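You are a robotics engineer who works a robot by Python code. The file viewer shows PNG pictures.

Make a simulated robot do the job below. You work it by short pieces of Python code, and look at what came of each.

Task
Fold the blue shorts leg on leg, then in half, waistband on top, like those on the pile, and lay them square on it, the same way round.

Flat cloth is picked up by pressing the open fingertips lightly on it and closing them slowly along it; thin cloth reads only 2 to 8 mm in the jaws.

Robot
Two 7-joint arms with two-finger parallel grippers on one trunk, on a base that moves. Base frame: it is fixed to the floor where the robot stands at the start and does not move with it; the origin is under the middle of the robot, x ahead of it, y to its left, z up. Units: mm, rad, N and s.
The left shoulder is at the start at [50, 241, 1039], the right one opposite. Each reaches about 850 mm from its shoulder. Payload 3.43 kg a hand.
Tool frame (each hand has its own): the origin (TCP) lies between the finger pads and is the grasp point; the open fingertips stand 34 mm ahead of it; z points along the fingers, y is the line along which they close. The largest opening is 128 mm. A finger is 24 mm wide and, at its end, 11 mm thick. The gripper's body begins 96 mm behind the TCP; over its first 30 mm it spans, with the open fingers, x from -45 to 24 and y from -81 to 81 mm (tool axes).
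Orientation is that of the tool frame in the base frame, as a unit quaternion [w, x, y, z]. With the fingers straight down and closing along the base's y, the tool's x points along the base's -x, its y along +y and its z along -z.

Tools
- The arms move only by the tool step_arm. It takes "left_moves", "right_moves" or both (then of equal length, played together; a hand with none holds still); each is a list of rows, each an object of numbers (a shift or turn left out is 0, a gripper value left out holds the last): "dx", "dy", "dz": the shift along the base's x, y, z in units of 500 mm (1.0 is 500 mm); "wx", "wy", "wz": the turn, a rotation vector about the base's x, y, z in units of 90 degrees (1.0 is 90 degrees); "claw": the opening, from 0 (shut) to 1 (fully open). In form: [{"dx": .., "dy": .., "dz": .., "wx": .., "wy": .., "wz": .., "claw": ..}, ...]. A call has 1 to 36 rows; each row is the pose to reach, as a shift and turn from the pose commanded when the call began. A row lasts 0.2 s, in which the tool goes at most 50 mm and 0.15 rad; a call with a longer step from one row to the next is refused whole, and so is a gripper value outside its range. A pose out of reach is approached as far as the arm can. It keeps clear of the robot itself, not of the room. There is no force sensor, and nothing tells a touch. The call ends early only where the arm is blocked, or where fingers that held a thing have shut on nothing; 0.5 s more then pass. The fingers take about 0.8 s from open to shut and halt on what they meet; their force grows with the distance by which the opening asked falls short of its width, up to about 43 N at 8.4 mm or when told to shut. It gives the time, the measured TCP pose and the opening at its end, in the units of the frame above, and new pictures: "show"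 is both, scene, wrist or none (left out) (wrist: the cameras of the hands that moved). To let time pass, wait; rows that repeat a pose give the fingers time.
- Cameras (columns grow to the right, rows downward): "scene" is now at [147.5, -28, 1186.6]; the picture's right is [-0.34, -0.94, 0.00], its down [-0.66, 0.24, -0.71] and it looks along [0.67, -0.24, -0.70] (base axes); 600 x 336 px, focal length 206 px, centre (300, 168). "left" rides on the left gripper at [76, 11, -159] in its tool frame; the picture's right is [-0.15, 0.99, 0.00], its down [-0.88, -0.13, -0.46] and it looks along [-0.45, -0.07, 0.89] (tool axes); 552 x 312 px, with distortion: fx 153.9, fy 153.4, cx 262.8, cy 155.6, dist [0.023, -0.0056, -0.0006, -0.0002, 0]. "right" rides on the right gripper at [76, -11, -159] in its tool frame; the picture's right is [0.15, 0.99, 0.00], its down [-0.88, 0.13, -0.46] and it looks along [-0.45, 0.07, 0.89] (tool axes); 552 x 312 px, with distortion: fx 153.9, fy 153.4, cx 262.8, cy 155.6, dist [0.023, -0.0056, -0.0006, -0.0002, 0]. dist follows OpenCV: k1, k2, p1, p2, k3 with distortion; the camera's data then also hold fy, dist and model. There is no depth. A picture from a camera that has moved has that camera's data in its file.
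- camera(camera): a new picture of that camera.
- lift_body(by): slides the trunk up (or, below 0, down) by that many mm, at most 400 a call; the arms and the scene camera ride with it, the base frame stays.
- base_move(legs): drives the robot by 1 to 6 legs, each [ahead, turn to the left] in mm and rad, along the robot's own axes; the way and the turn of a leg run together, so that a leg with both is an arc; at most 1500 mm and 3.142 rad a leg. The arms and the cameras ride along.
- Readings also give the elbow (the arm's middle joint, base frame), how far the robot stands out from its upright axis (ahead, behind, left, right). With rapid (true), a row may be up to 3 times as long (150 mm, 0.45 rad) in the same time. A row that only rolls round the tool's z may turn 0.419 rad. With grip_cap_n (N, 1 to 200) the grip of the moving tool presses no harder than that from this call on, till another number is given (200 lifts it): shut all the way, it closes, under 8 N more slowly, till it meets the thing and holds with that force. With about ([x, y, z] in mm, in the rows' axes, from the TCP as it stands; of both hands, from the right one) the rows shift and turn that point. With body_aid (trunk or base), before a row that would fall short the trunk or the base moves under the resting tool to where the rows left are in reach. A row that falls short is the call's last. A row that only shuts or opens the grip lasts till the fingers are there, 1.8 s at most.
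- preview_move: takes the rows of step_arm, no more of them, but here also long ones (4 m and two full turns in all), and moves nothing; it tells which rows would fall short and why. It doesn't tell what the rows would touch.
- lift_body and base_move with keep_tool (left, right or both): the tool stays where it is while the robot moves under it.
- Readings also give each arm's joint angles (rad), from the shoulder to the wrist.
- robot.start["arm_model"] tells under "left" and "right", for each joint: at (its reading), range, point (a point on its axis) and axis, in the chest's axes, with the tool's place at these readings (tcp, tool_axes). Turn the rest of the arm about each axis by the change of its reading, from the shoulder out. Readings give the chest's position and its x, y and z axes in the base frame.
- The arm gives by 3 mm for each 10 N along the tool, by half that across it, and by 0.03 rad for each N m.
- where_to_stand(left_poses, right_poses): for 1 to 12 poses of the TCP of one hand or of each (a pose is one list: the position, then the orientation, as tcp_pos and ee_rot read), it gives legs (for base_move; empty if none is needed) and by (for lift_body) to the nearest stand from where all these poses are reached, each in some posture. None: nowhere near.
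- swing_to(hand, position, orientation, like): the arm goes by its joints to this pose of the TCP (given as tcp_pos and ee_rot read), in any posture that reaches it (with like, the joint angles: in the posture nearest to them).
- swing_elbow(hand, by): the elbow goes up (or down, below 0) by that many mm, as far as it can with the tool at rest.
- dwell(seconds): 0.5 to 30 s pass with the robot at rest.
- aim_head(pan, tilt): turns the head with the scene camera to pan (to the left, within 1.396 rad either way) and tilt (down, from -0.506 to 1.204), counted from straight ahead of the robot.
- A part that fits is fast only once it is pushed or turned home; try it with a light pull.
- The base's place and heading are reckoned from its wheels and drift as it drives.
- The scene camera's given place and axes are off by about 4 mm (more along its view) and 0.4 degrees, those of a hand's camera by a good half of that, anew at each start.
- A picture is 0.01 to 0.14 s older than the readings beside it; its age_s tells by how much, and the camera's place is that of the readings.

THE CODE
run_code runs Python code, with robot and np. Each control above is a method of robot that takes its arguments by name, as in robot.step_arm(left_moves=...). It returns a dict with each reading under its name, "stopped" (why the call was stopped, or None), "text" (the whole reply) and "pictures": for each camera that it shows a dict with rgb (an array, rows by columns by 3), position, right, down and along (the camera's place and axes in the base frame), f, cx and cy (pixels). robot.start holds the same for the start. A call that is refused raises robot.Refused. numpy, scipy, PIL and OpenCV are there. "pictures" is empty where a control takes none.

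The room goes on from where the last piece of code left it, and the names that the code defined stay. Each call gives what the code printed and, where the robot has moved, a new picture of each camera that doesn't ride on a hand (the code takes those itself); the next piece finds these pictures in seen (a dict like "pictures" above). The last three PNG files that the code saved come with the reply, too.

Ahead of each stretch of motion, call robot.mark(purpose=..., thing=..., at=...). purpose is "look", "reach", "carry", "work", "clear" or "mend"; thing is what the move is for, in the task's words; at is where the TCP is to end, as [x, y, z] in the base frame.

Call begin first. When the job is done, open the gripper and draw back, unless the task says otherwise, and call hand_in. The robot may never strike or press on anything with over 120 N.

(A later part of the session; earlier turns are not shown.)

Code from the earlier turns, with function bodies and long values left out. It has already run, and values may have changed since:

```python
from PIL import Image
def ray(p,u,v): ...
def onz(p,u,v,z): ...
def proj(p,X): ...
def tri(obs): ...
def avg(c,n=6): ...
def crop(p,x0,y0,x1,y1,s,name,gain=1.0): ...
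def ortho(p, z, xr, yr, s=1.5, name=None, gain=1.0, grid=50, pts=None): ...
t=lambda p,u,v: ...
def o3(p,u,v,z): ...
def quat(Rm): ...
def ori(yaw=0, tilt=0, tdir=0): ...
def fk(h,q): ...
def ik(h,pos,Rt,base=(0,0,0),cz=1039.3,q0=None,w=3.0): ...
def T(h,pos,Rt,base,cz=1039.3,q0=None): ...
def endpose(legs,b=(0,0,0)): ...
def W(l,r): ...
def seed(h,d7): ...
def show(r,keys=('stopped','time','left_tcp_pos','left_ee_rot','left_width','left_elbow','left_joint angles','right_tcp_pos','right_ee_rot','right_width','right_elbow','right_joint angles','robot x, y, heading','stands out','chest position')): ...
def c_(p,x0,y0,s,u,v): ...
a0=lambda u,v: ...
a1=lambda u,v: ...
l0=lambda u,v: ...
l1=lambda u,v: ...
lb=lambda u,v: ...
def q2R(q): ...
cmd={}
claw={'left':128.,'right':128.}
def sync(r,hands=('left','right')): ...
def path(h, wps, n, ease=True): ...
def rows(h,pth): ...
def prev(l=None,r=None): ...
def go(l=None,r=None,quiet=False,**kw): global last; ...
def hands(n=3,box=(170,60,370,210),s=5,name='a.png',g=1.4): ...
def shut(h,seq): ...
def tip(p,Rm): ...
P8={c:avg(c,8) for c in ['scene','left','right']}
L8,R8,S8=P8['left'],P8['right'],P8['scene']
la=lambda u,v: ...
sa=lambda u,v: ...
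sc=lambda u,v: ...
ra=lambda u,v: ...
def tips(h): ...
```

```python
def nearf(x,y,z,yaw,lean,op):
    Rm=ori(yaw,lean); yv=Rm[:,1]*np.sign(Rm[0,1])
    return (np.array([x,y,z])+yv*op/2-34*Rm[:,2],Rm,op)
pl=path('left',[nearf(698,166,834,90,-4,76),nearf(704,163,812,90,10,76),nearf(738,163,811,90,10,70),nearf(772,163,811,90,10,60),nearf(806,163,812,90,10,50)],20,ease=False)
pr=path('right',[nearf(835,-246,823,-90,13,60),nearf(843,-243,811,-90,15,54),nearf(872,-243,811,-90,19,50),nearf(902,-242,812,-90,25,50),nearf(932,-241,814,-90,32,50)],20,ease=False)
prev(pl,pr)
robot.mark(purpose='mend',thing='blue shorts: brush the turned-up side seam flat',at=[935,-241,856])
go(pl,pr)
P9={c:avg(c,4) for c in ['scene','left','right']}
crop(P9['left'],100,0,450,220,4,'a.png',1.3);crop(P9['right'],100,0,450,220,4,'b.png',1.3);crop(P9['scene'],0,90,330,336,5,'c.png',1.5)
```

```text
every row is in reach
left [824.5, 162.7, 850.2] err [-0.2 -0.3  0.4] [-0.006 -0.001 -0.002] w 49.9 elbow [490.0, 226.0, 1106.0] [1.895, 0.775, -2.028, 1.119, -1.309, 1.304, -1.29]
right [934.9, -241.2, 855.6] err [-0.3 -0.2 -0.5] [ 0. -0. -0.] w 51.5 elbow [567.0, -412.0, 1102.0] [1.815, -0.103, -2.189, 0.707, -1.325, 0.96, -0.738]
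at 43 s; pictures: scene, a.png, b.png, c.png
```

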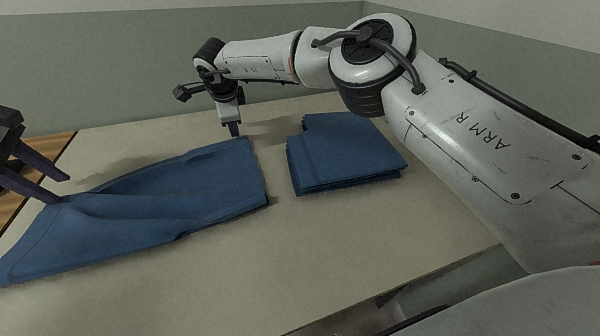

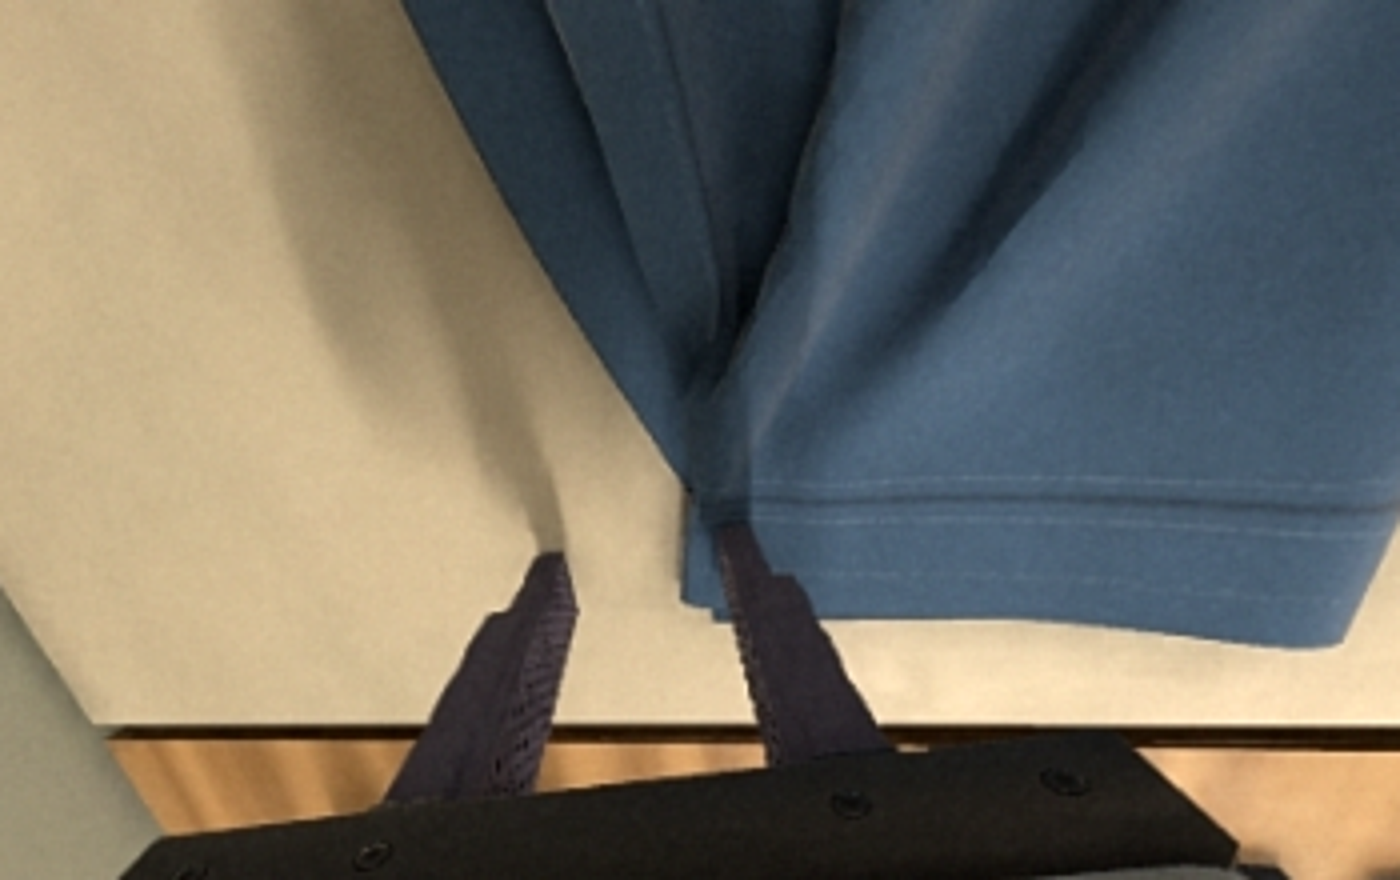

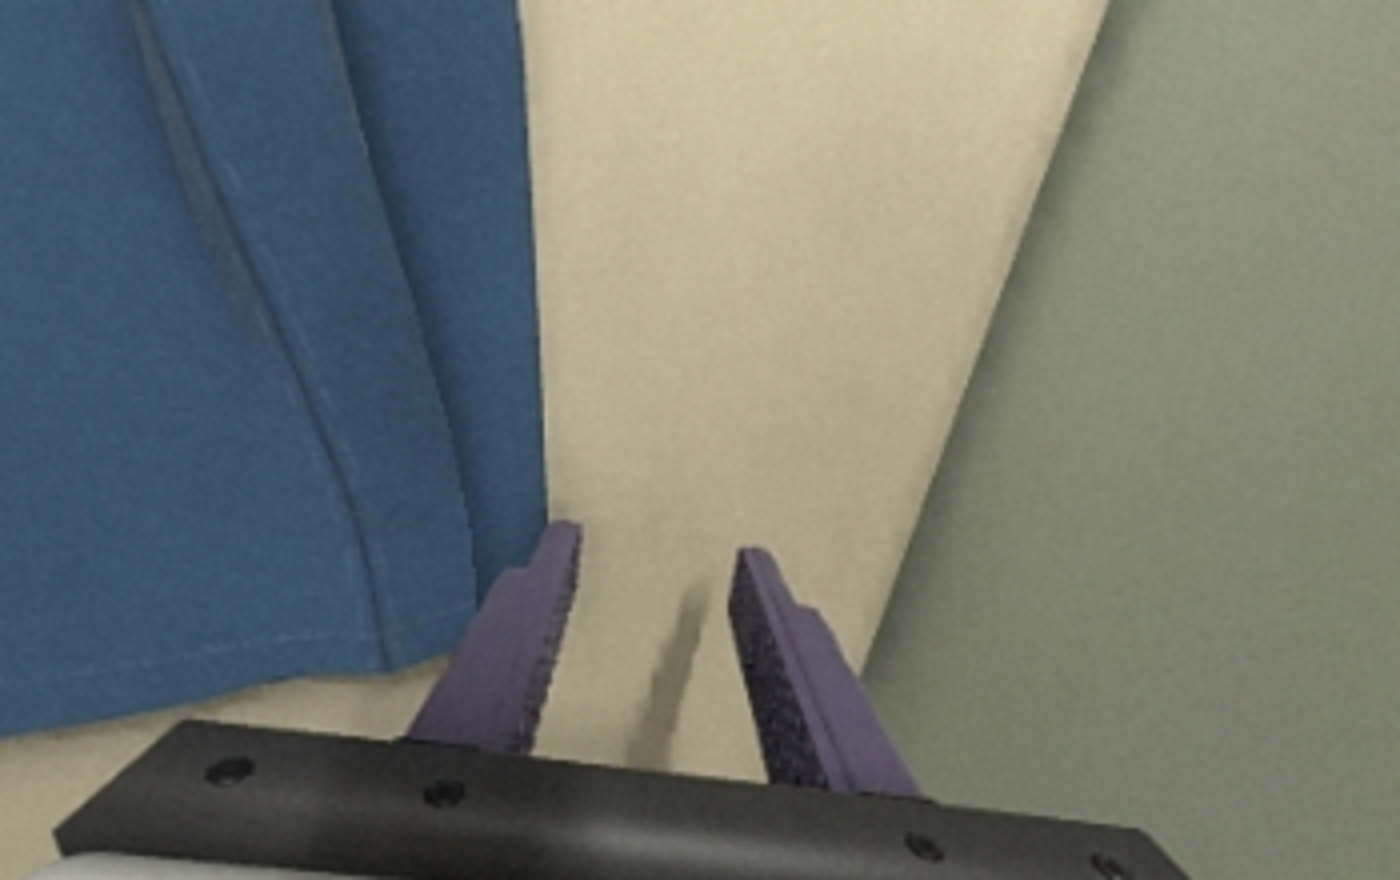

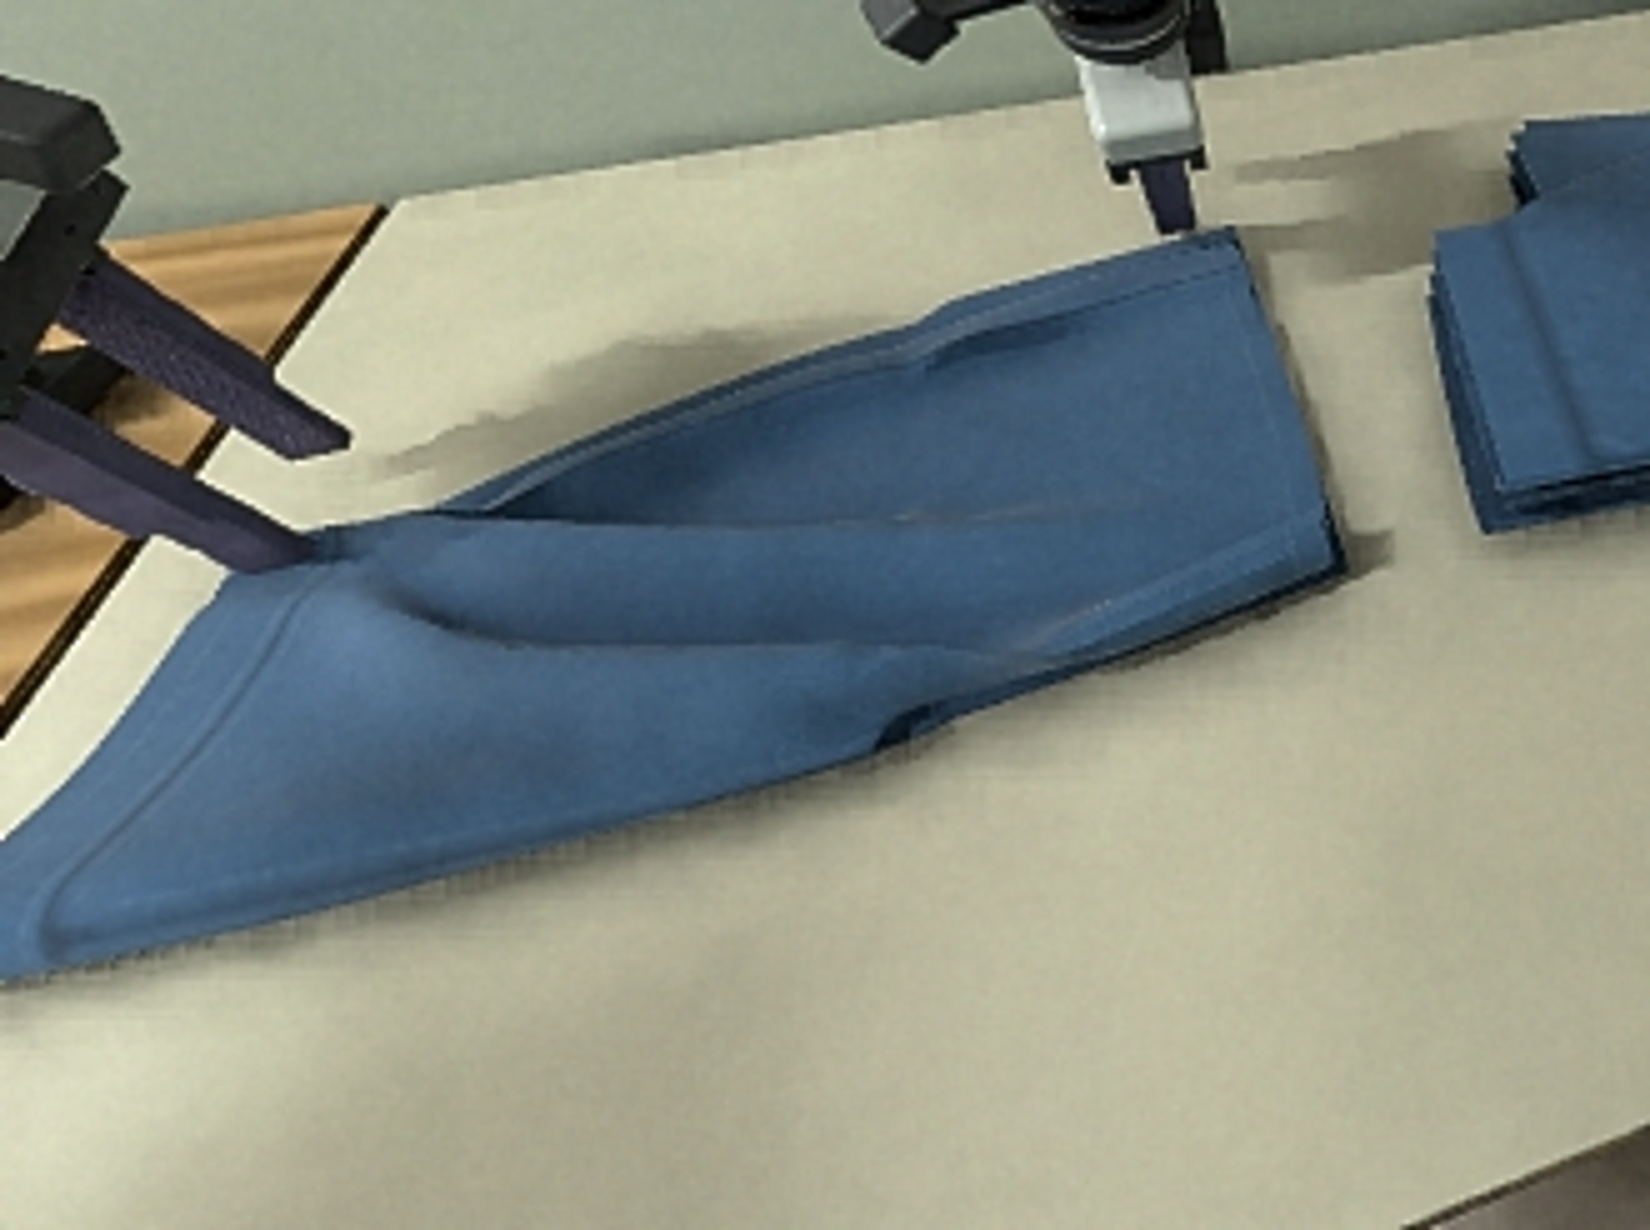

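```python
P9={c:avg(c,8) for c in ['scene','left','right']}
L9,R9,S9=P9['left'],P9['right'],P9['scene']
ortho(S9,815,(540,960),(-320,220),2.6,'a.png',1.7,grid=25)
ortho(L9,815,(560,920),(-60,240),3.5,'b.png',1.6,grid=25)
ortho(R9,815,(580,980),(-330,-30),3.2,'c.png',1.6,grid=25)
```

```text
at 43 s; pictures: a.png, b.png, c.png
```

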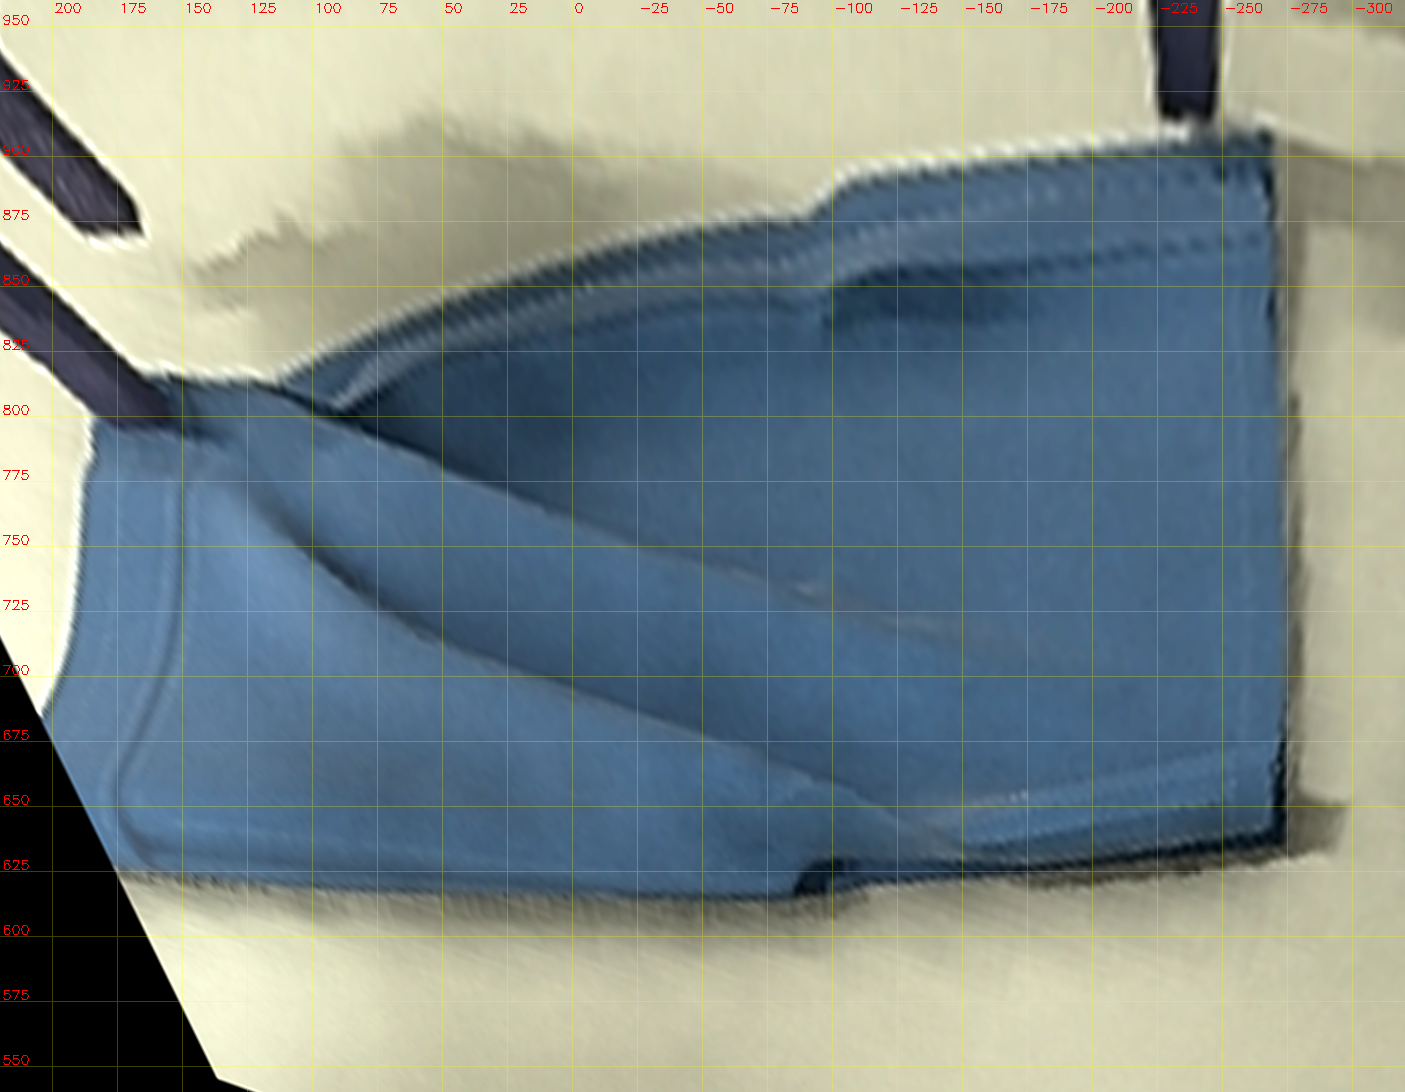

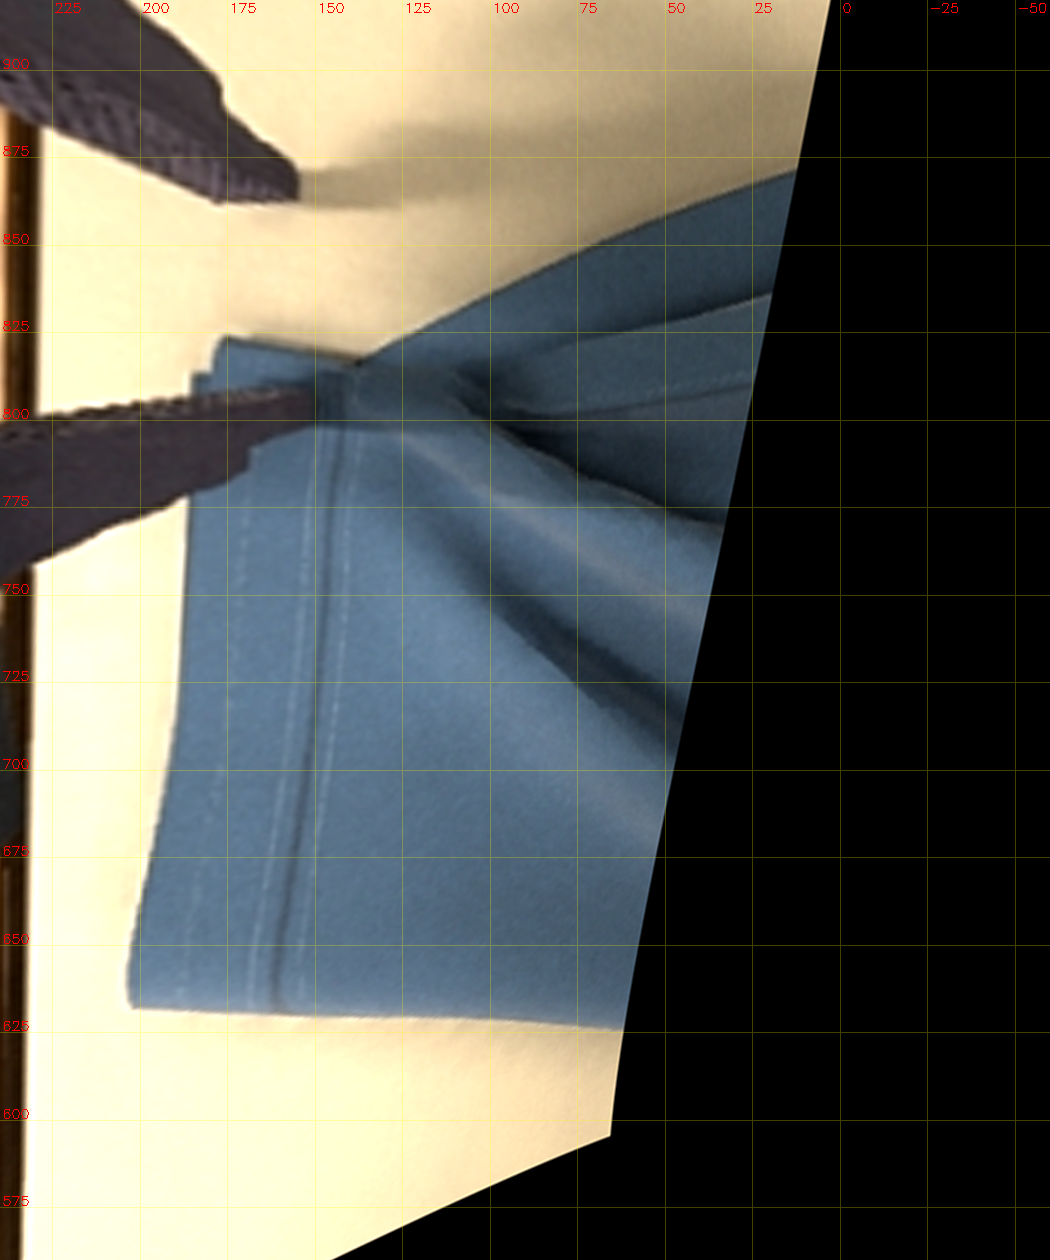

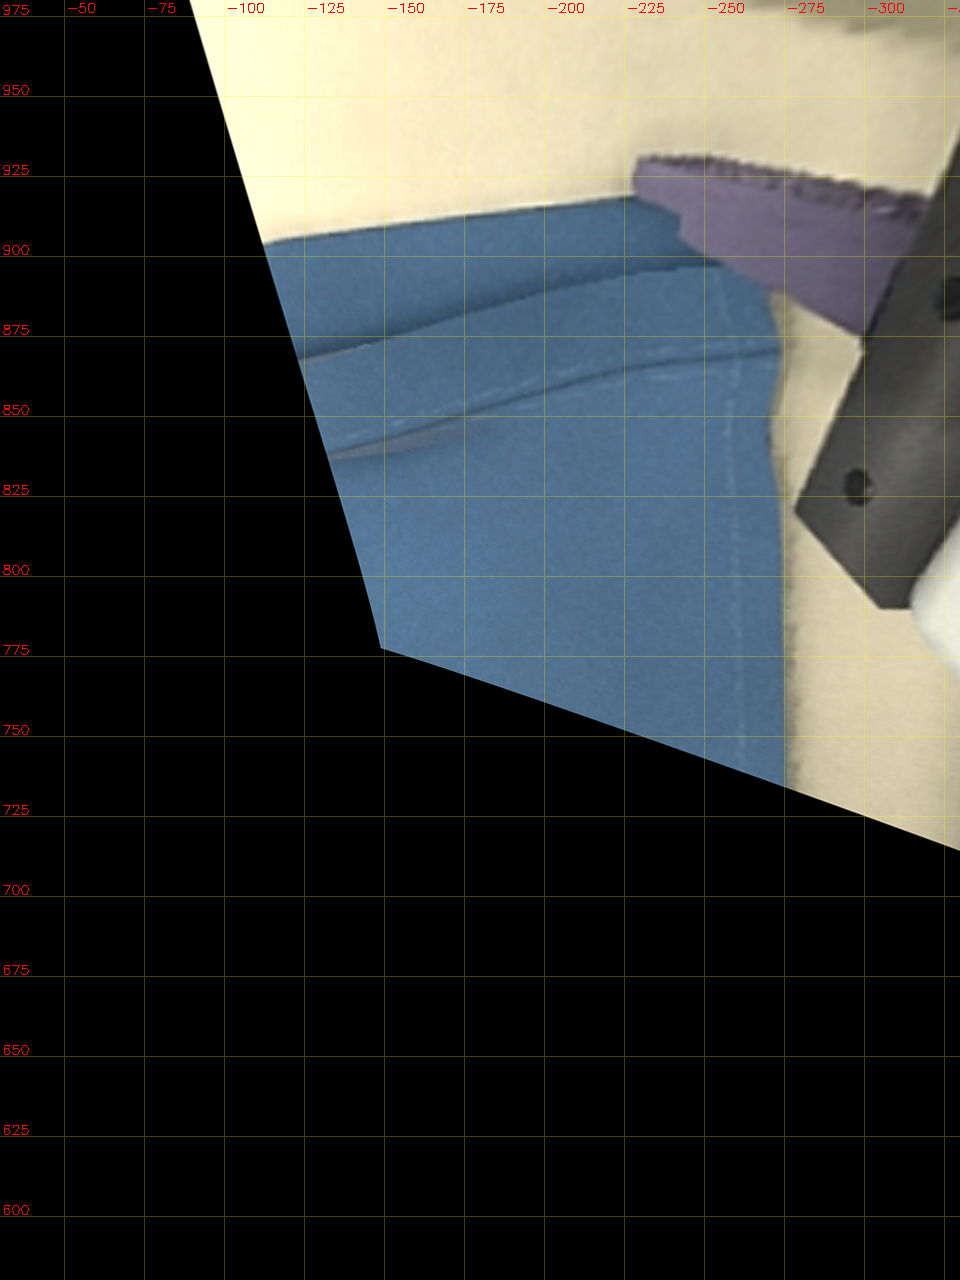

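```python
robot.mark(purpose='mend',thing='blue shorts: smooth the top panel of the upper leg',at=[850,-155,843])
def edgef(x,y,z,yaw,lean,op):
    # lowest (rear) edge of the fingertips, hand closing along y, leaning forward
    Rm=ori(yaw,lean); xv=Rm[:,0]*np.sign(Rm[0,0])
    return (np.array([x,y,z])+xv*12-34*Rm[:,2],Rm,op)
pL=cmd['left'][0]
pl=path('left',[(pL+[-12,5,0],None,None),(pL+[-24,10,0],None,None),(pL+[-26,10,25],None,None),([790,160,915],ori(75,8),70),([780,140,945],ori(50,5),80),([775,125,950],ori(30,0),80)],22,ease=False)
pr=path('right',[([915,-232,890],ori(-75,28),65),([860,-200,900],ori(-45,24),90),([815,-165,880],ori(-12,22),110),edgef(800,-155,812,0,22,110)],22,ease=False)
prev(pl,pr)
```

```text
every row is in reach
at 43 s; pictures: scene
```

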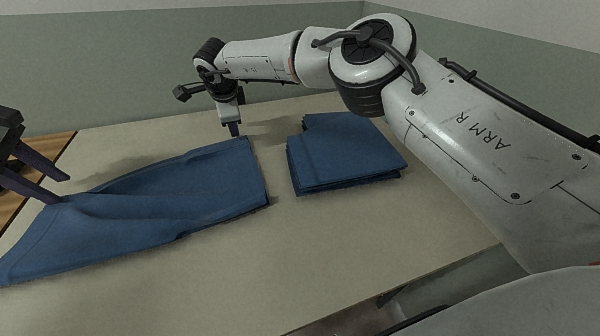

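```python
go(pl,pr)
def look(n=4,z=812,xr=(540,980),yr=(-330,230),s=2.6):
    Q={c:avg(c,n) for c in ['scene','left','right']}
    ortho(Q['scene'],z,xr,yr,s,'a.png',1.7,grid=25)
    crop(Q['left'],0,0,552,230,3,'b.png',1.4); crop(Q['right'],0,0,552,230,3,'c.png',1.4)
    return Q
Q10=look()
```

```text
left [775.2, 124.6, 950.3] err [ 0.2 -0.4  0.3] [ 0.001 -0.004  0.   ] w 79.0 elbow [489.0, 209.0, 1147.0] [2.051, 0.707, -1.953, 1.114, -1.227, 1.677, -2.265]
right [798.6, -155.2, 847.9] err [ 0.2 -0.2 -0.1] [ 0.002 -0.005  0.   ] w 108.5 elbow [555.0, -403.0, 1139.0] [1.934, -0.127, -2.061, 1.119, -1.365, 1.122, -1.936]
at 47 s; pictures: scene, a.png, b.png, c.png
```

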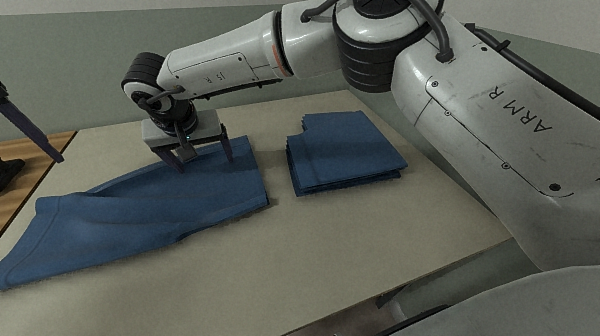

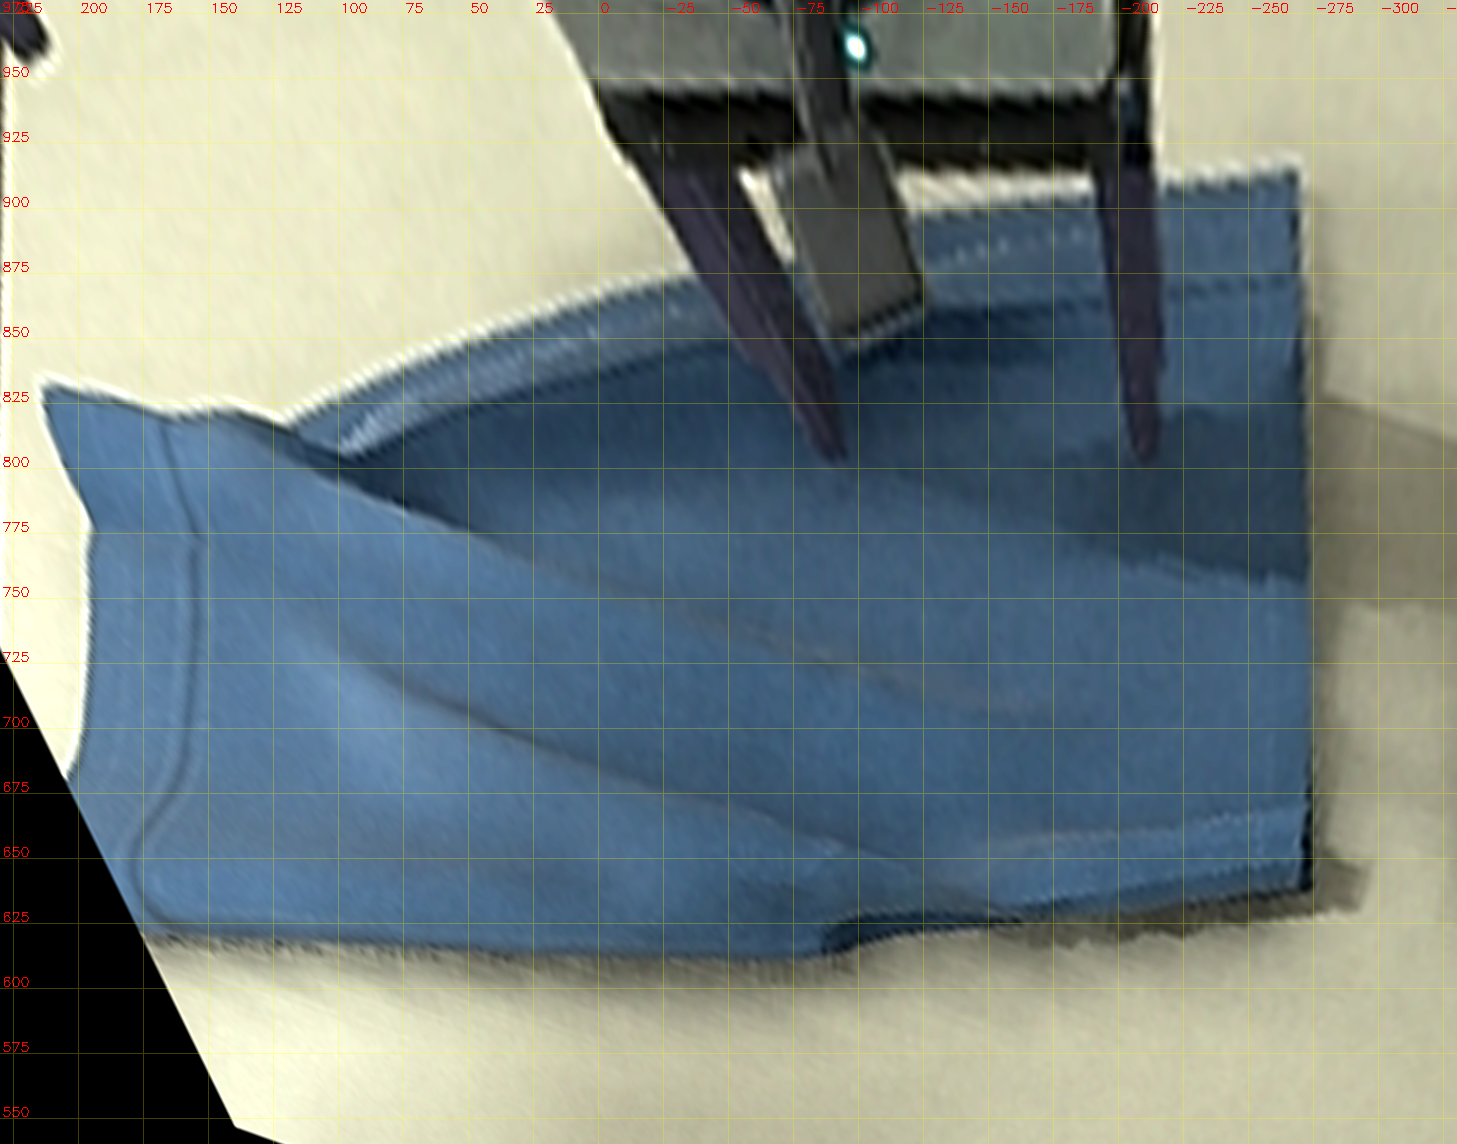

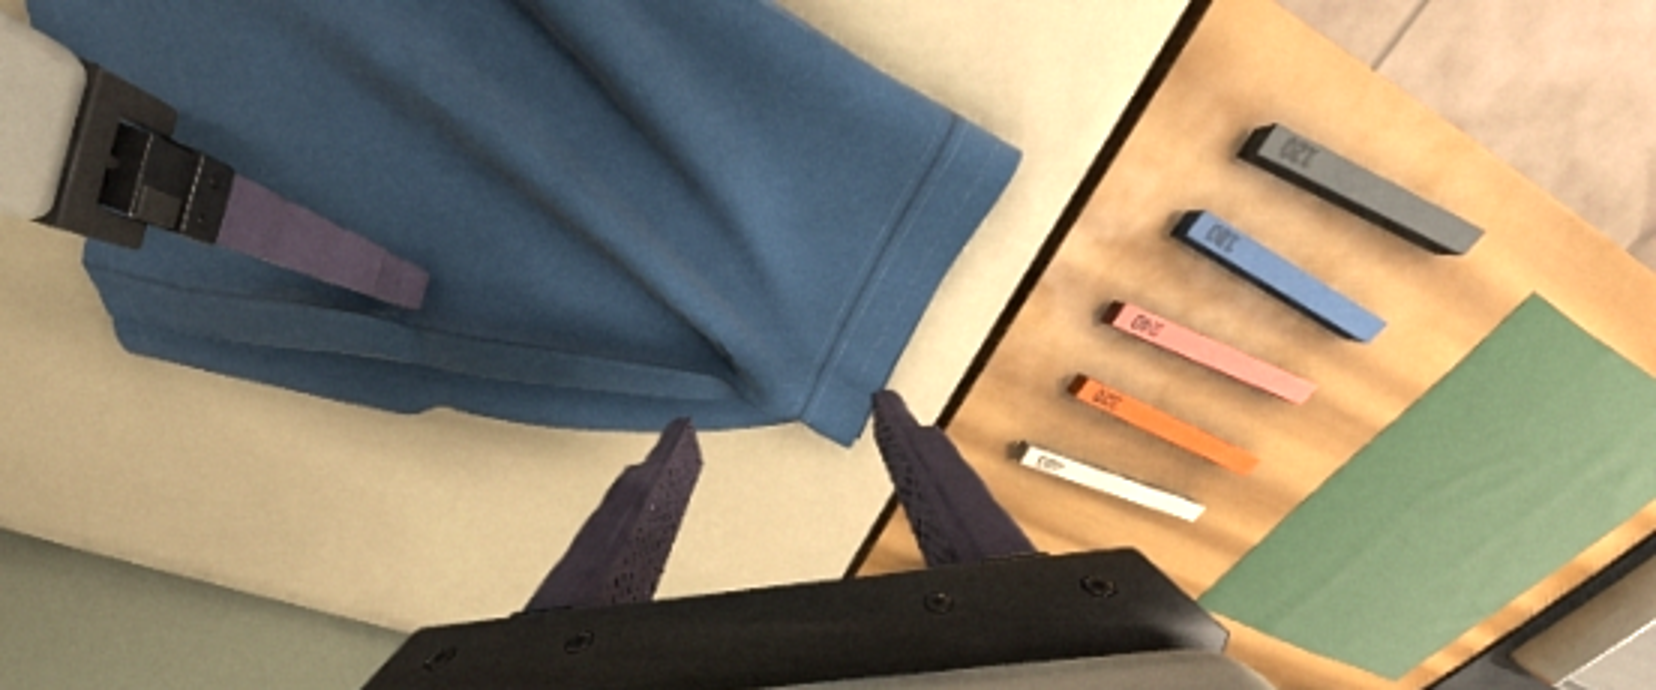

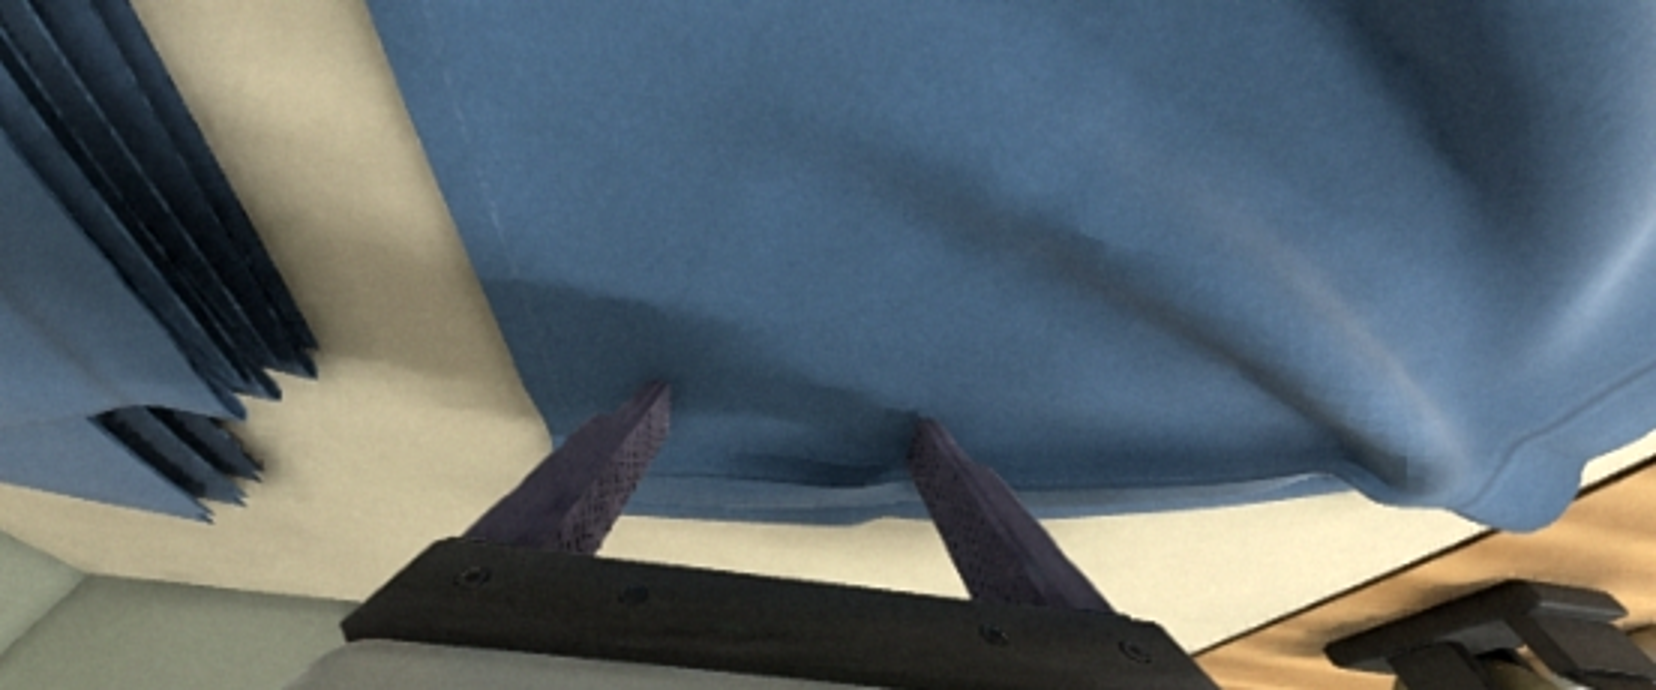

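```python
go(r=path('right',[edgef(800,-155,806,0,22,110)],2))
```

```text
right [798.8, -155.4, 842.1] err [ 0.4 -0.4  0.1] [ 0.002 -0.005  0.   ] w 108.5 elbow [556.0, -403.0, 1136.0] [1.925, -0.129, -2.066, 1.119, -1.372, 1.115, -1.93]
at 48 s; pictures: scene
```

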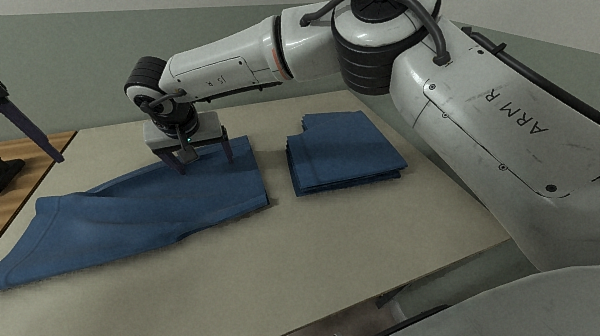

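```python
go(r=path('right',[edgef(802,-155,805,0,22,110),edgef(811,-155,805,0,22,110),edgef(820,-155,805,0,22,110)],6,ease=False))
Q11={c:avg(c,4) for c in ['scene','left','right']}
def pair(A,B,z,xr,yr,s,name,g=1.7):
    Image.fromarray(np.hstack([ortho(A,z,xr,yr,s,None,g,25),ortho(B,z,xr,yr,s,None,g,25)])).save(name)
pair(Q10['left'],Q11['left'],812,(760,960),(-300,50),2.7,'a.png')
pair(Q10['scene'],Q11['scene'],812,(580,960),(-300,50),2.7,'b.png')
```

```text
right [818.5, -155.1, 841.1] err [ 0.1 -0.1  0.1] [ 0.002 -0.003  0.   ] w 108.5 elbow [558.0, -394.0, 1123.0] [1.881, -0.157, -2.059, 0.995, -1.361, 1.133, -2.016]
at 50 s; pictures: scene, a.png, b.png
```

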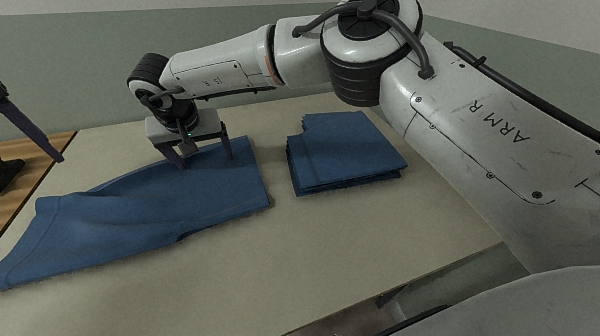

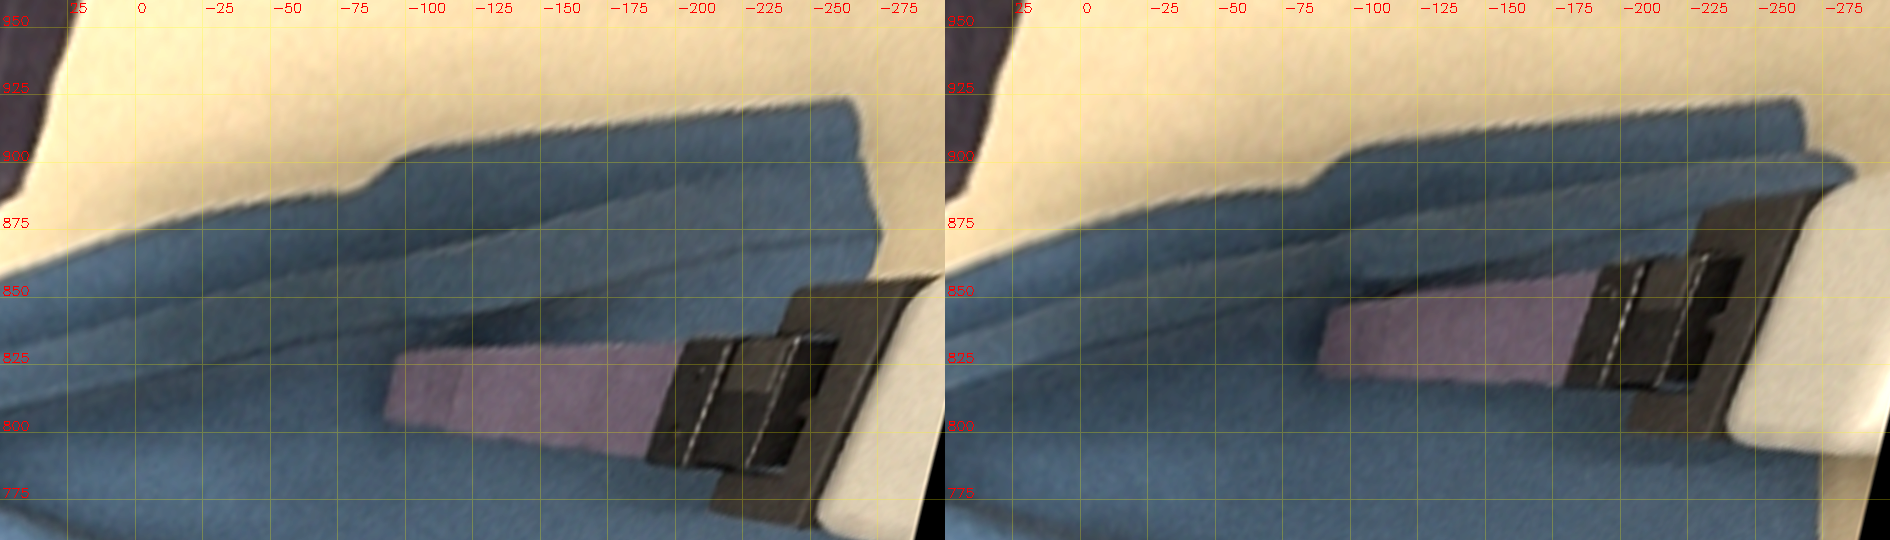

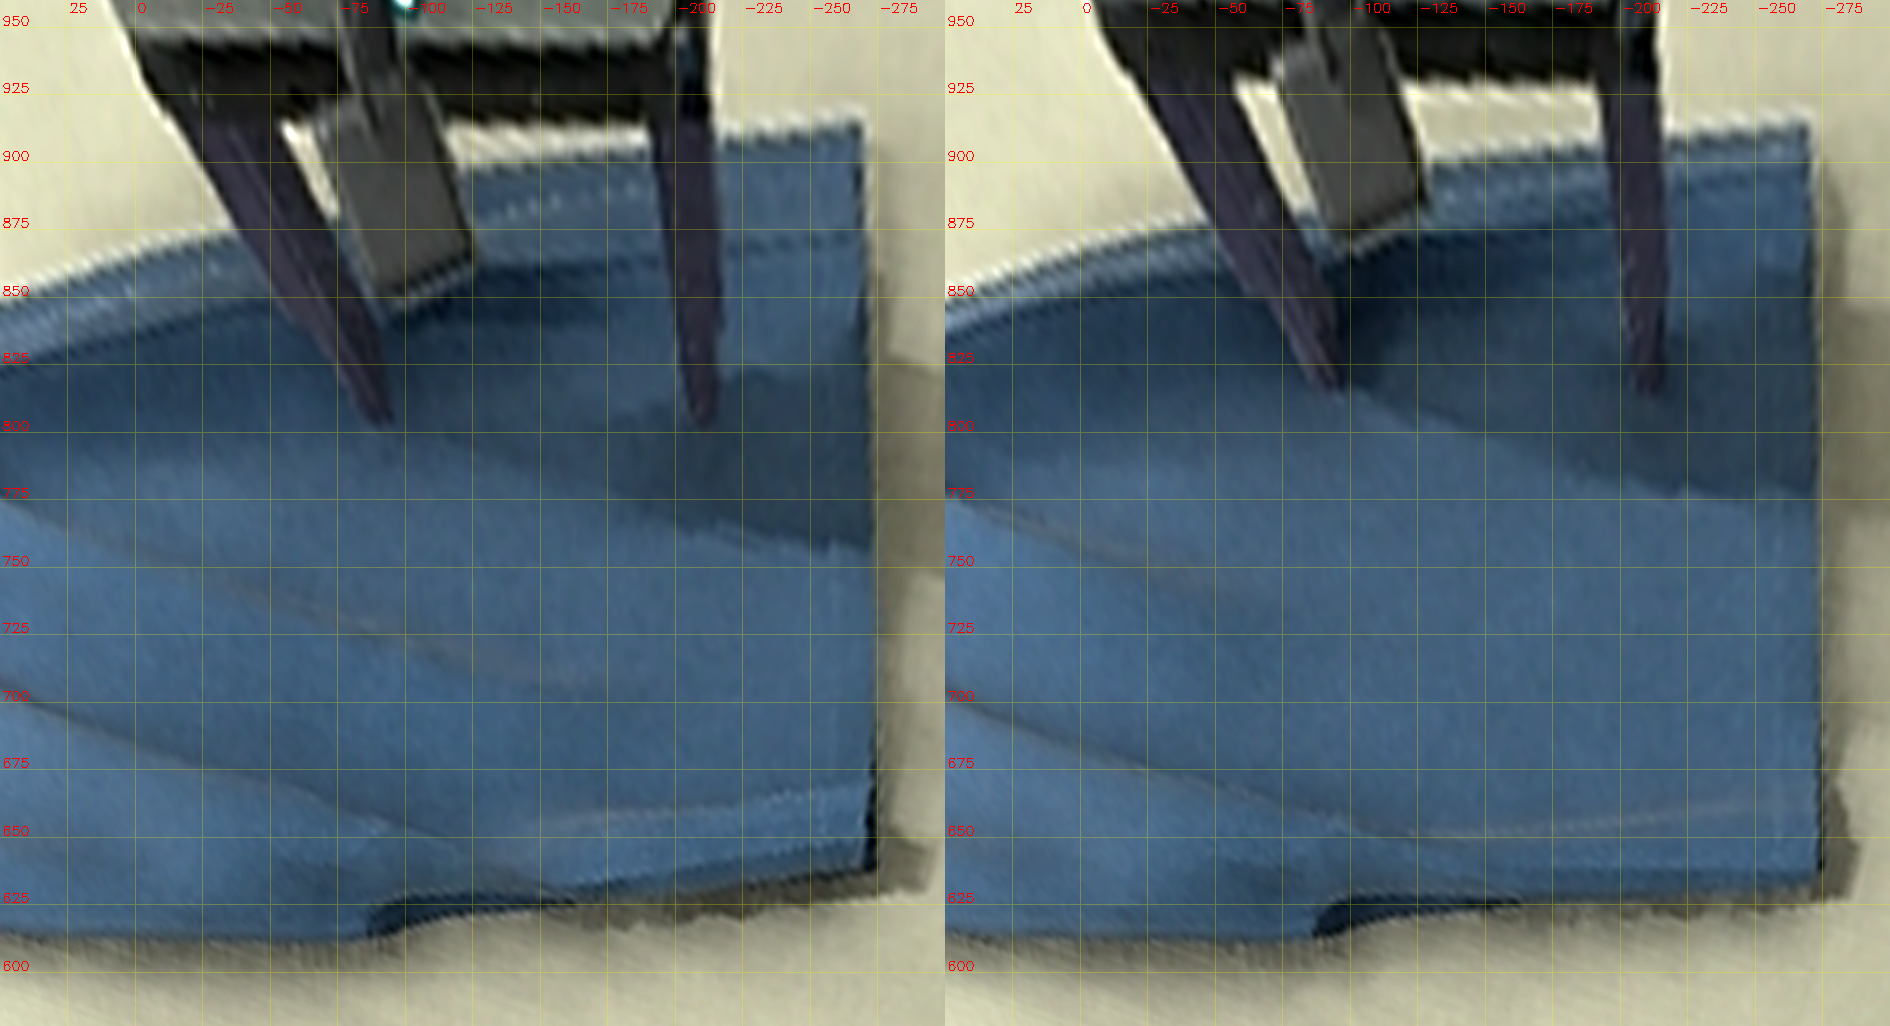

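```python
go(r=path('right',[edgef(852,-154,805,-3,22,110)],8,ease=False))
Q12={c:avg(c,4) for c in ['scene','left','right']}
pair(Q11['left'],Q12['left'],812,(700,960),(-300,220),1.9,'a.png')
ortho(Q12['scene'],812,(540,980),(-330,230),2.6,'b.png',1.7,grid=25)
crop(Q12['right'],0,0,552,230,3,'c.png',1.4)
```

```text
right [850.1, -155.0, 841.8] err [-0.3 -0.4  0.8] [-0.004  0.001  0.001] w 108.5 elbow [558.0, -371.0, 1100.0] [1.806, -0.234, -2.046, 0.742, -1.337, 1.173, -2.126]
at 52 s; pictures: scene, a.png, b.png, c.png
```

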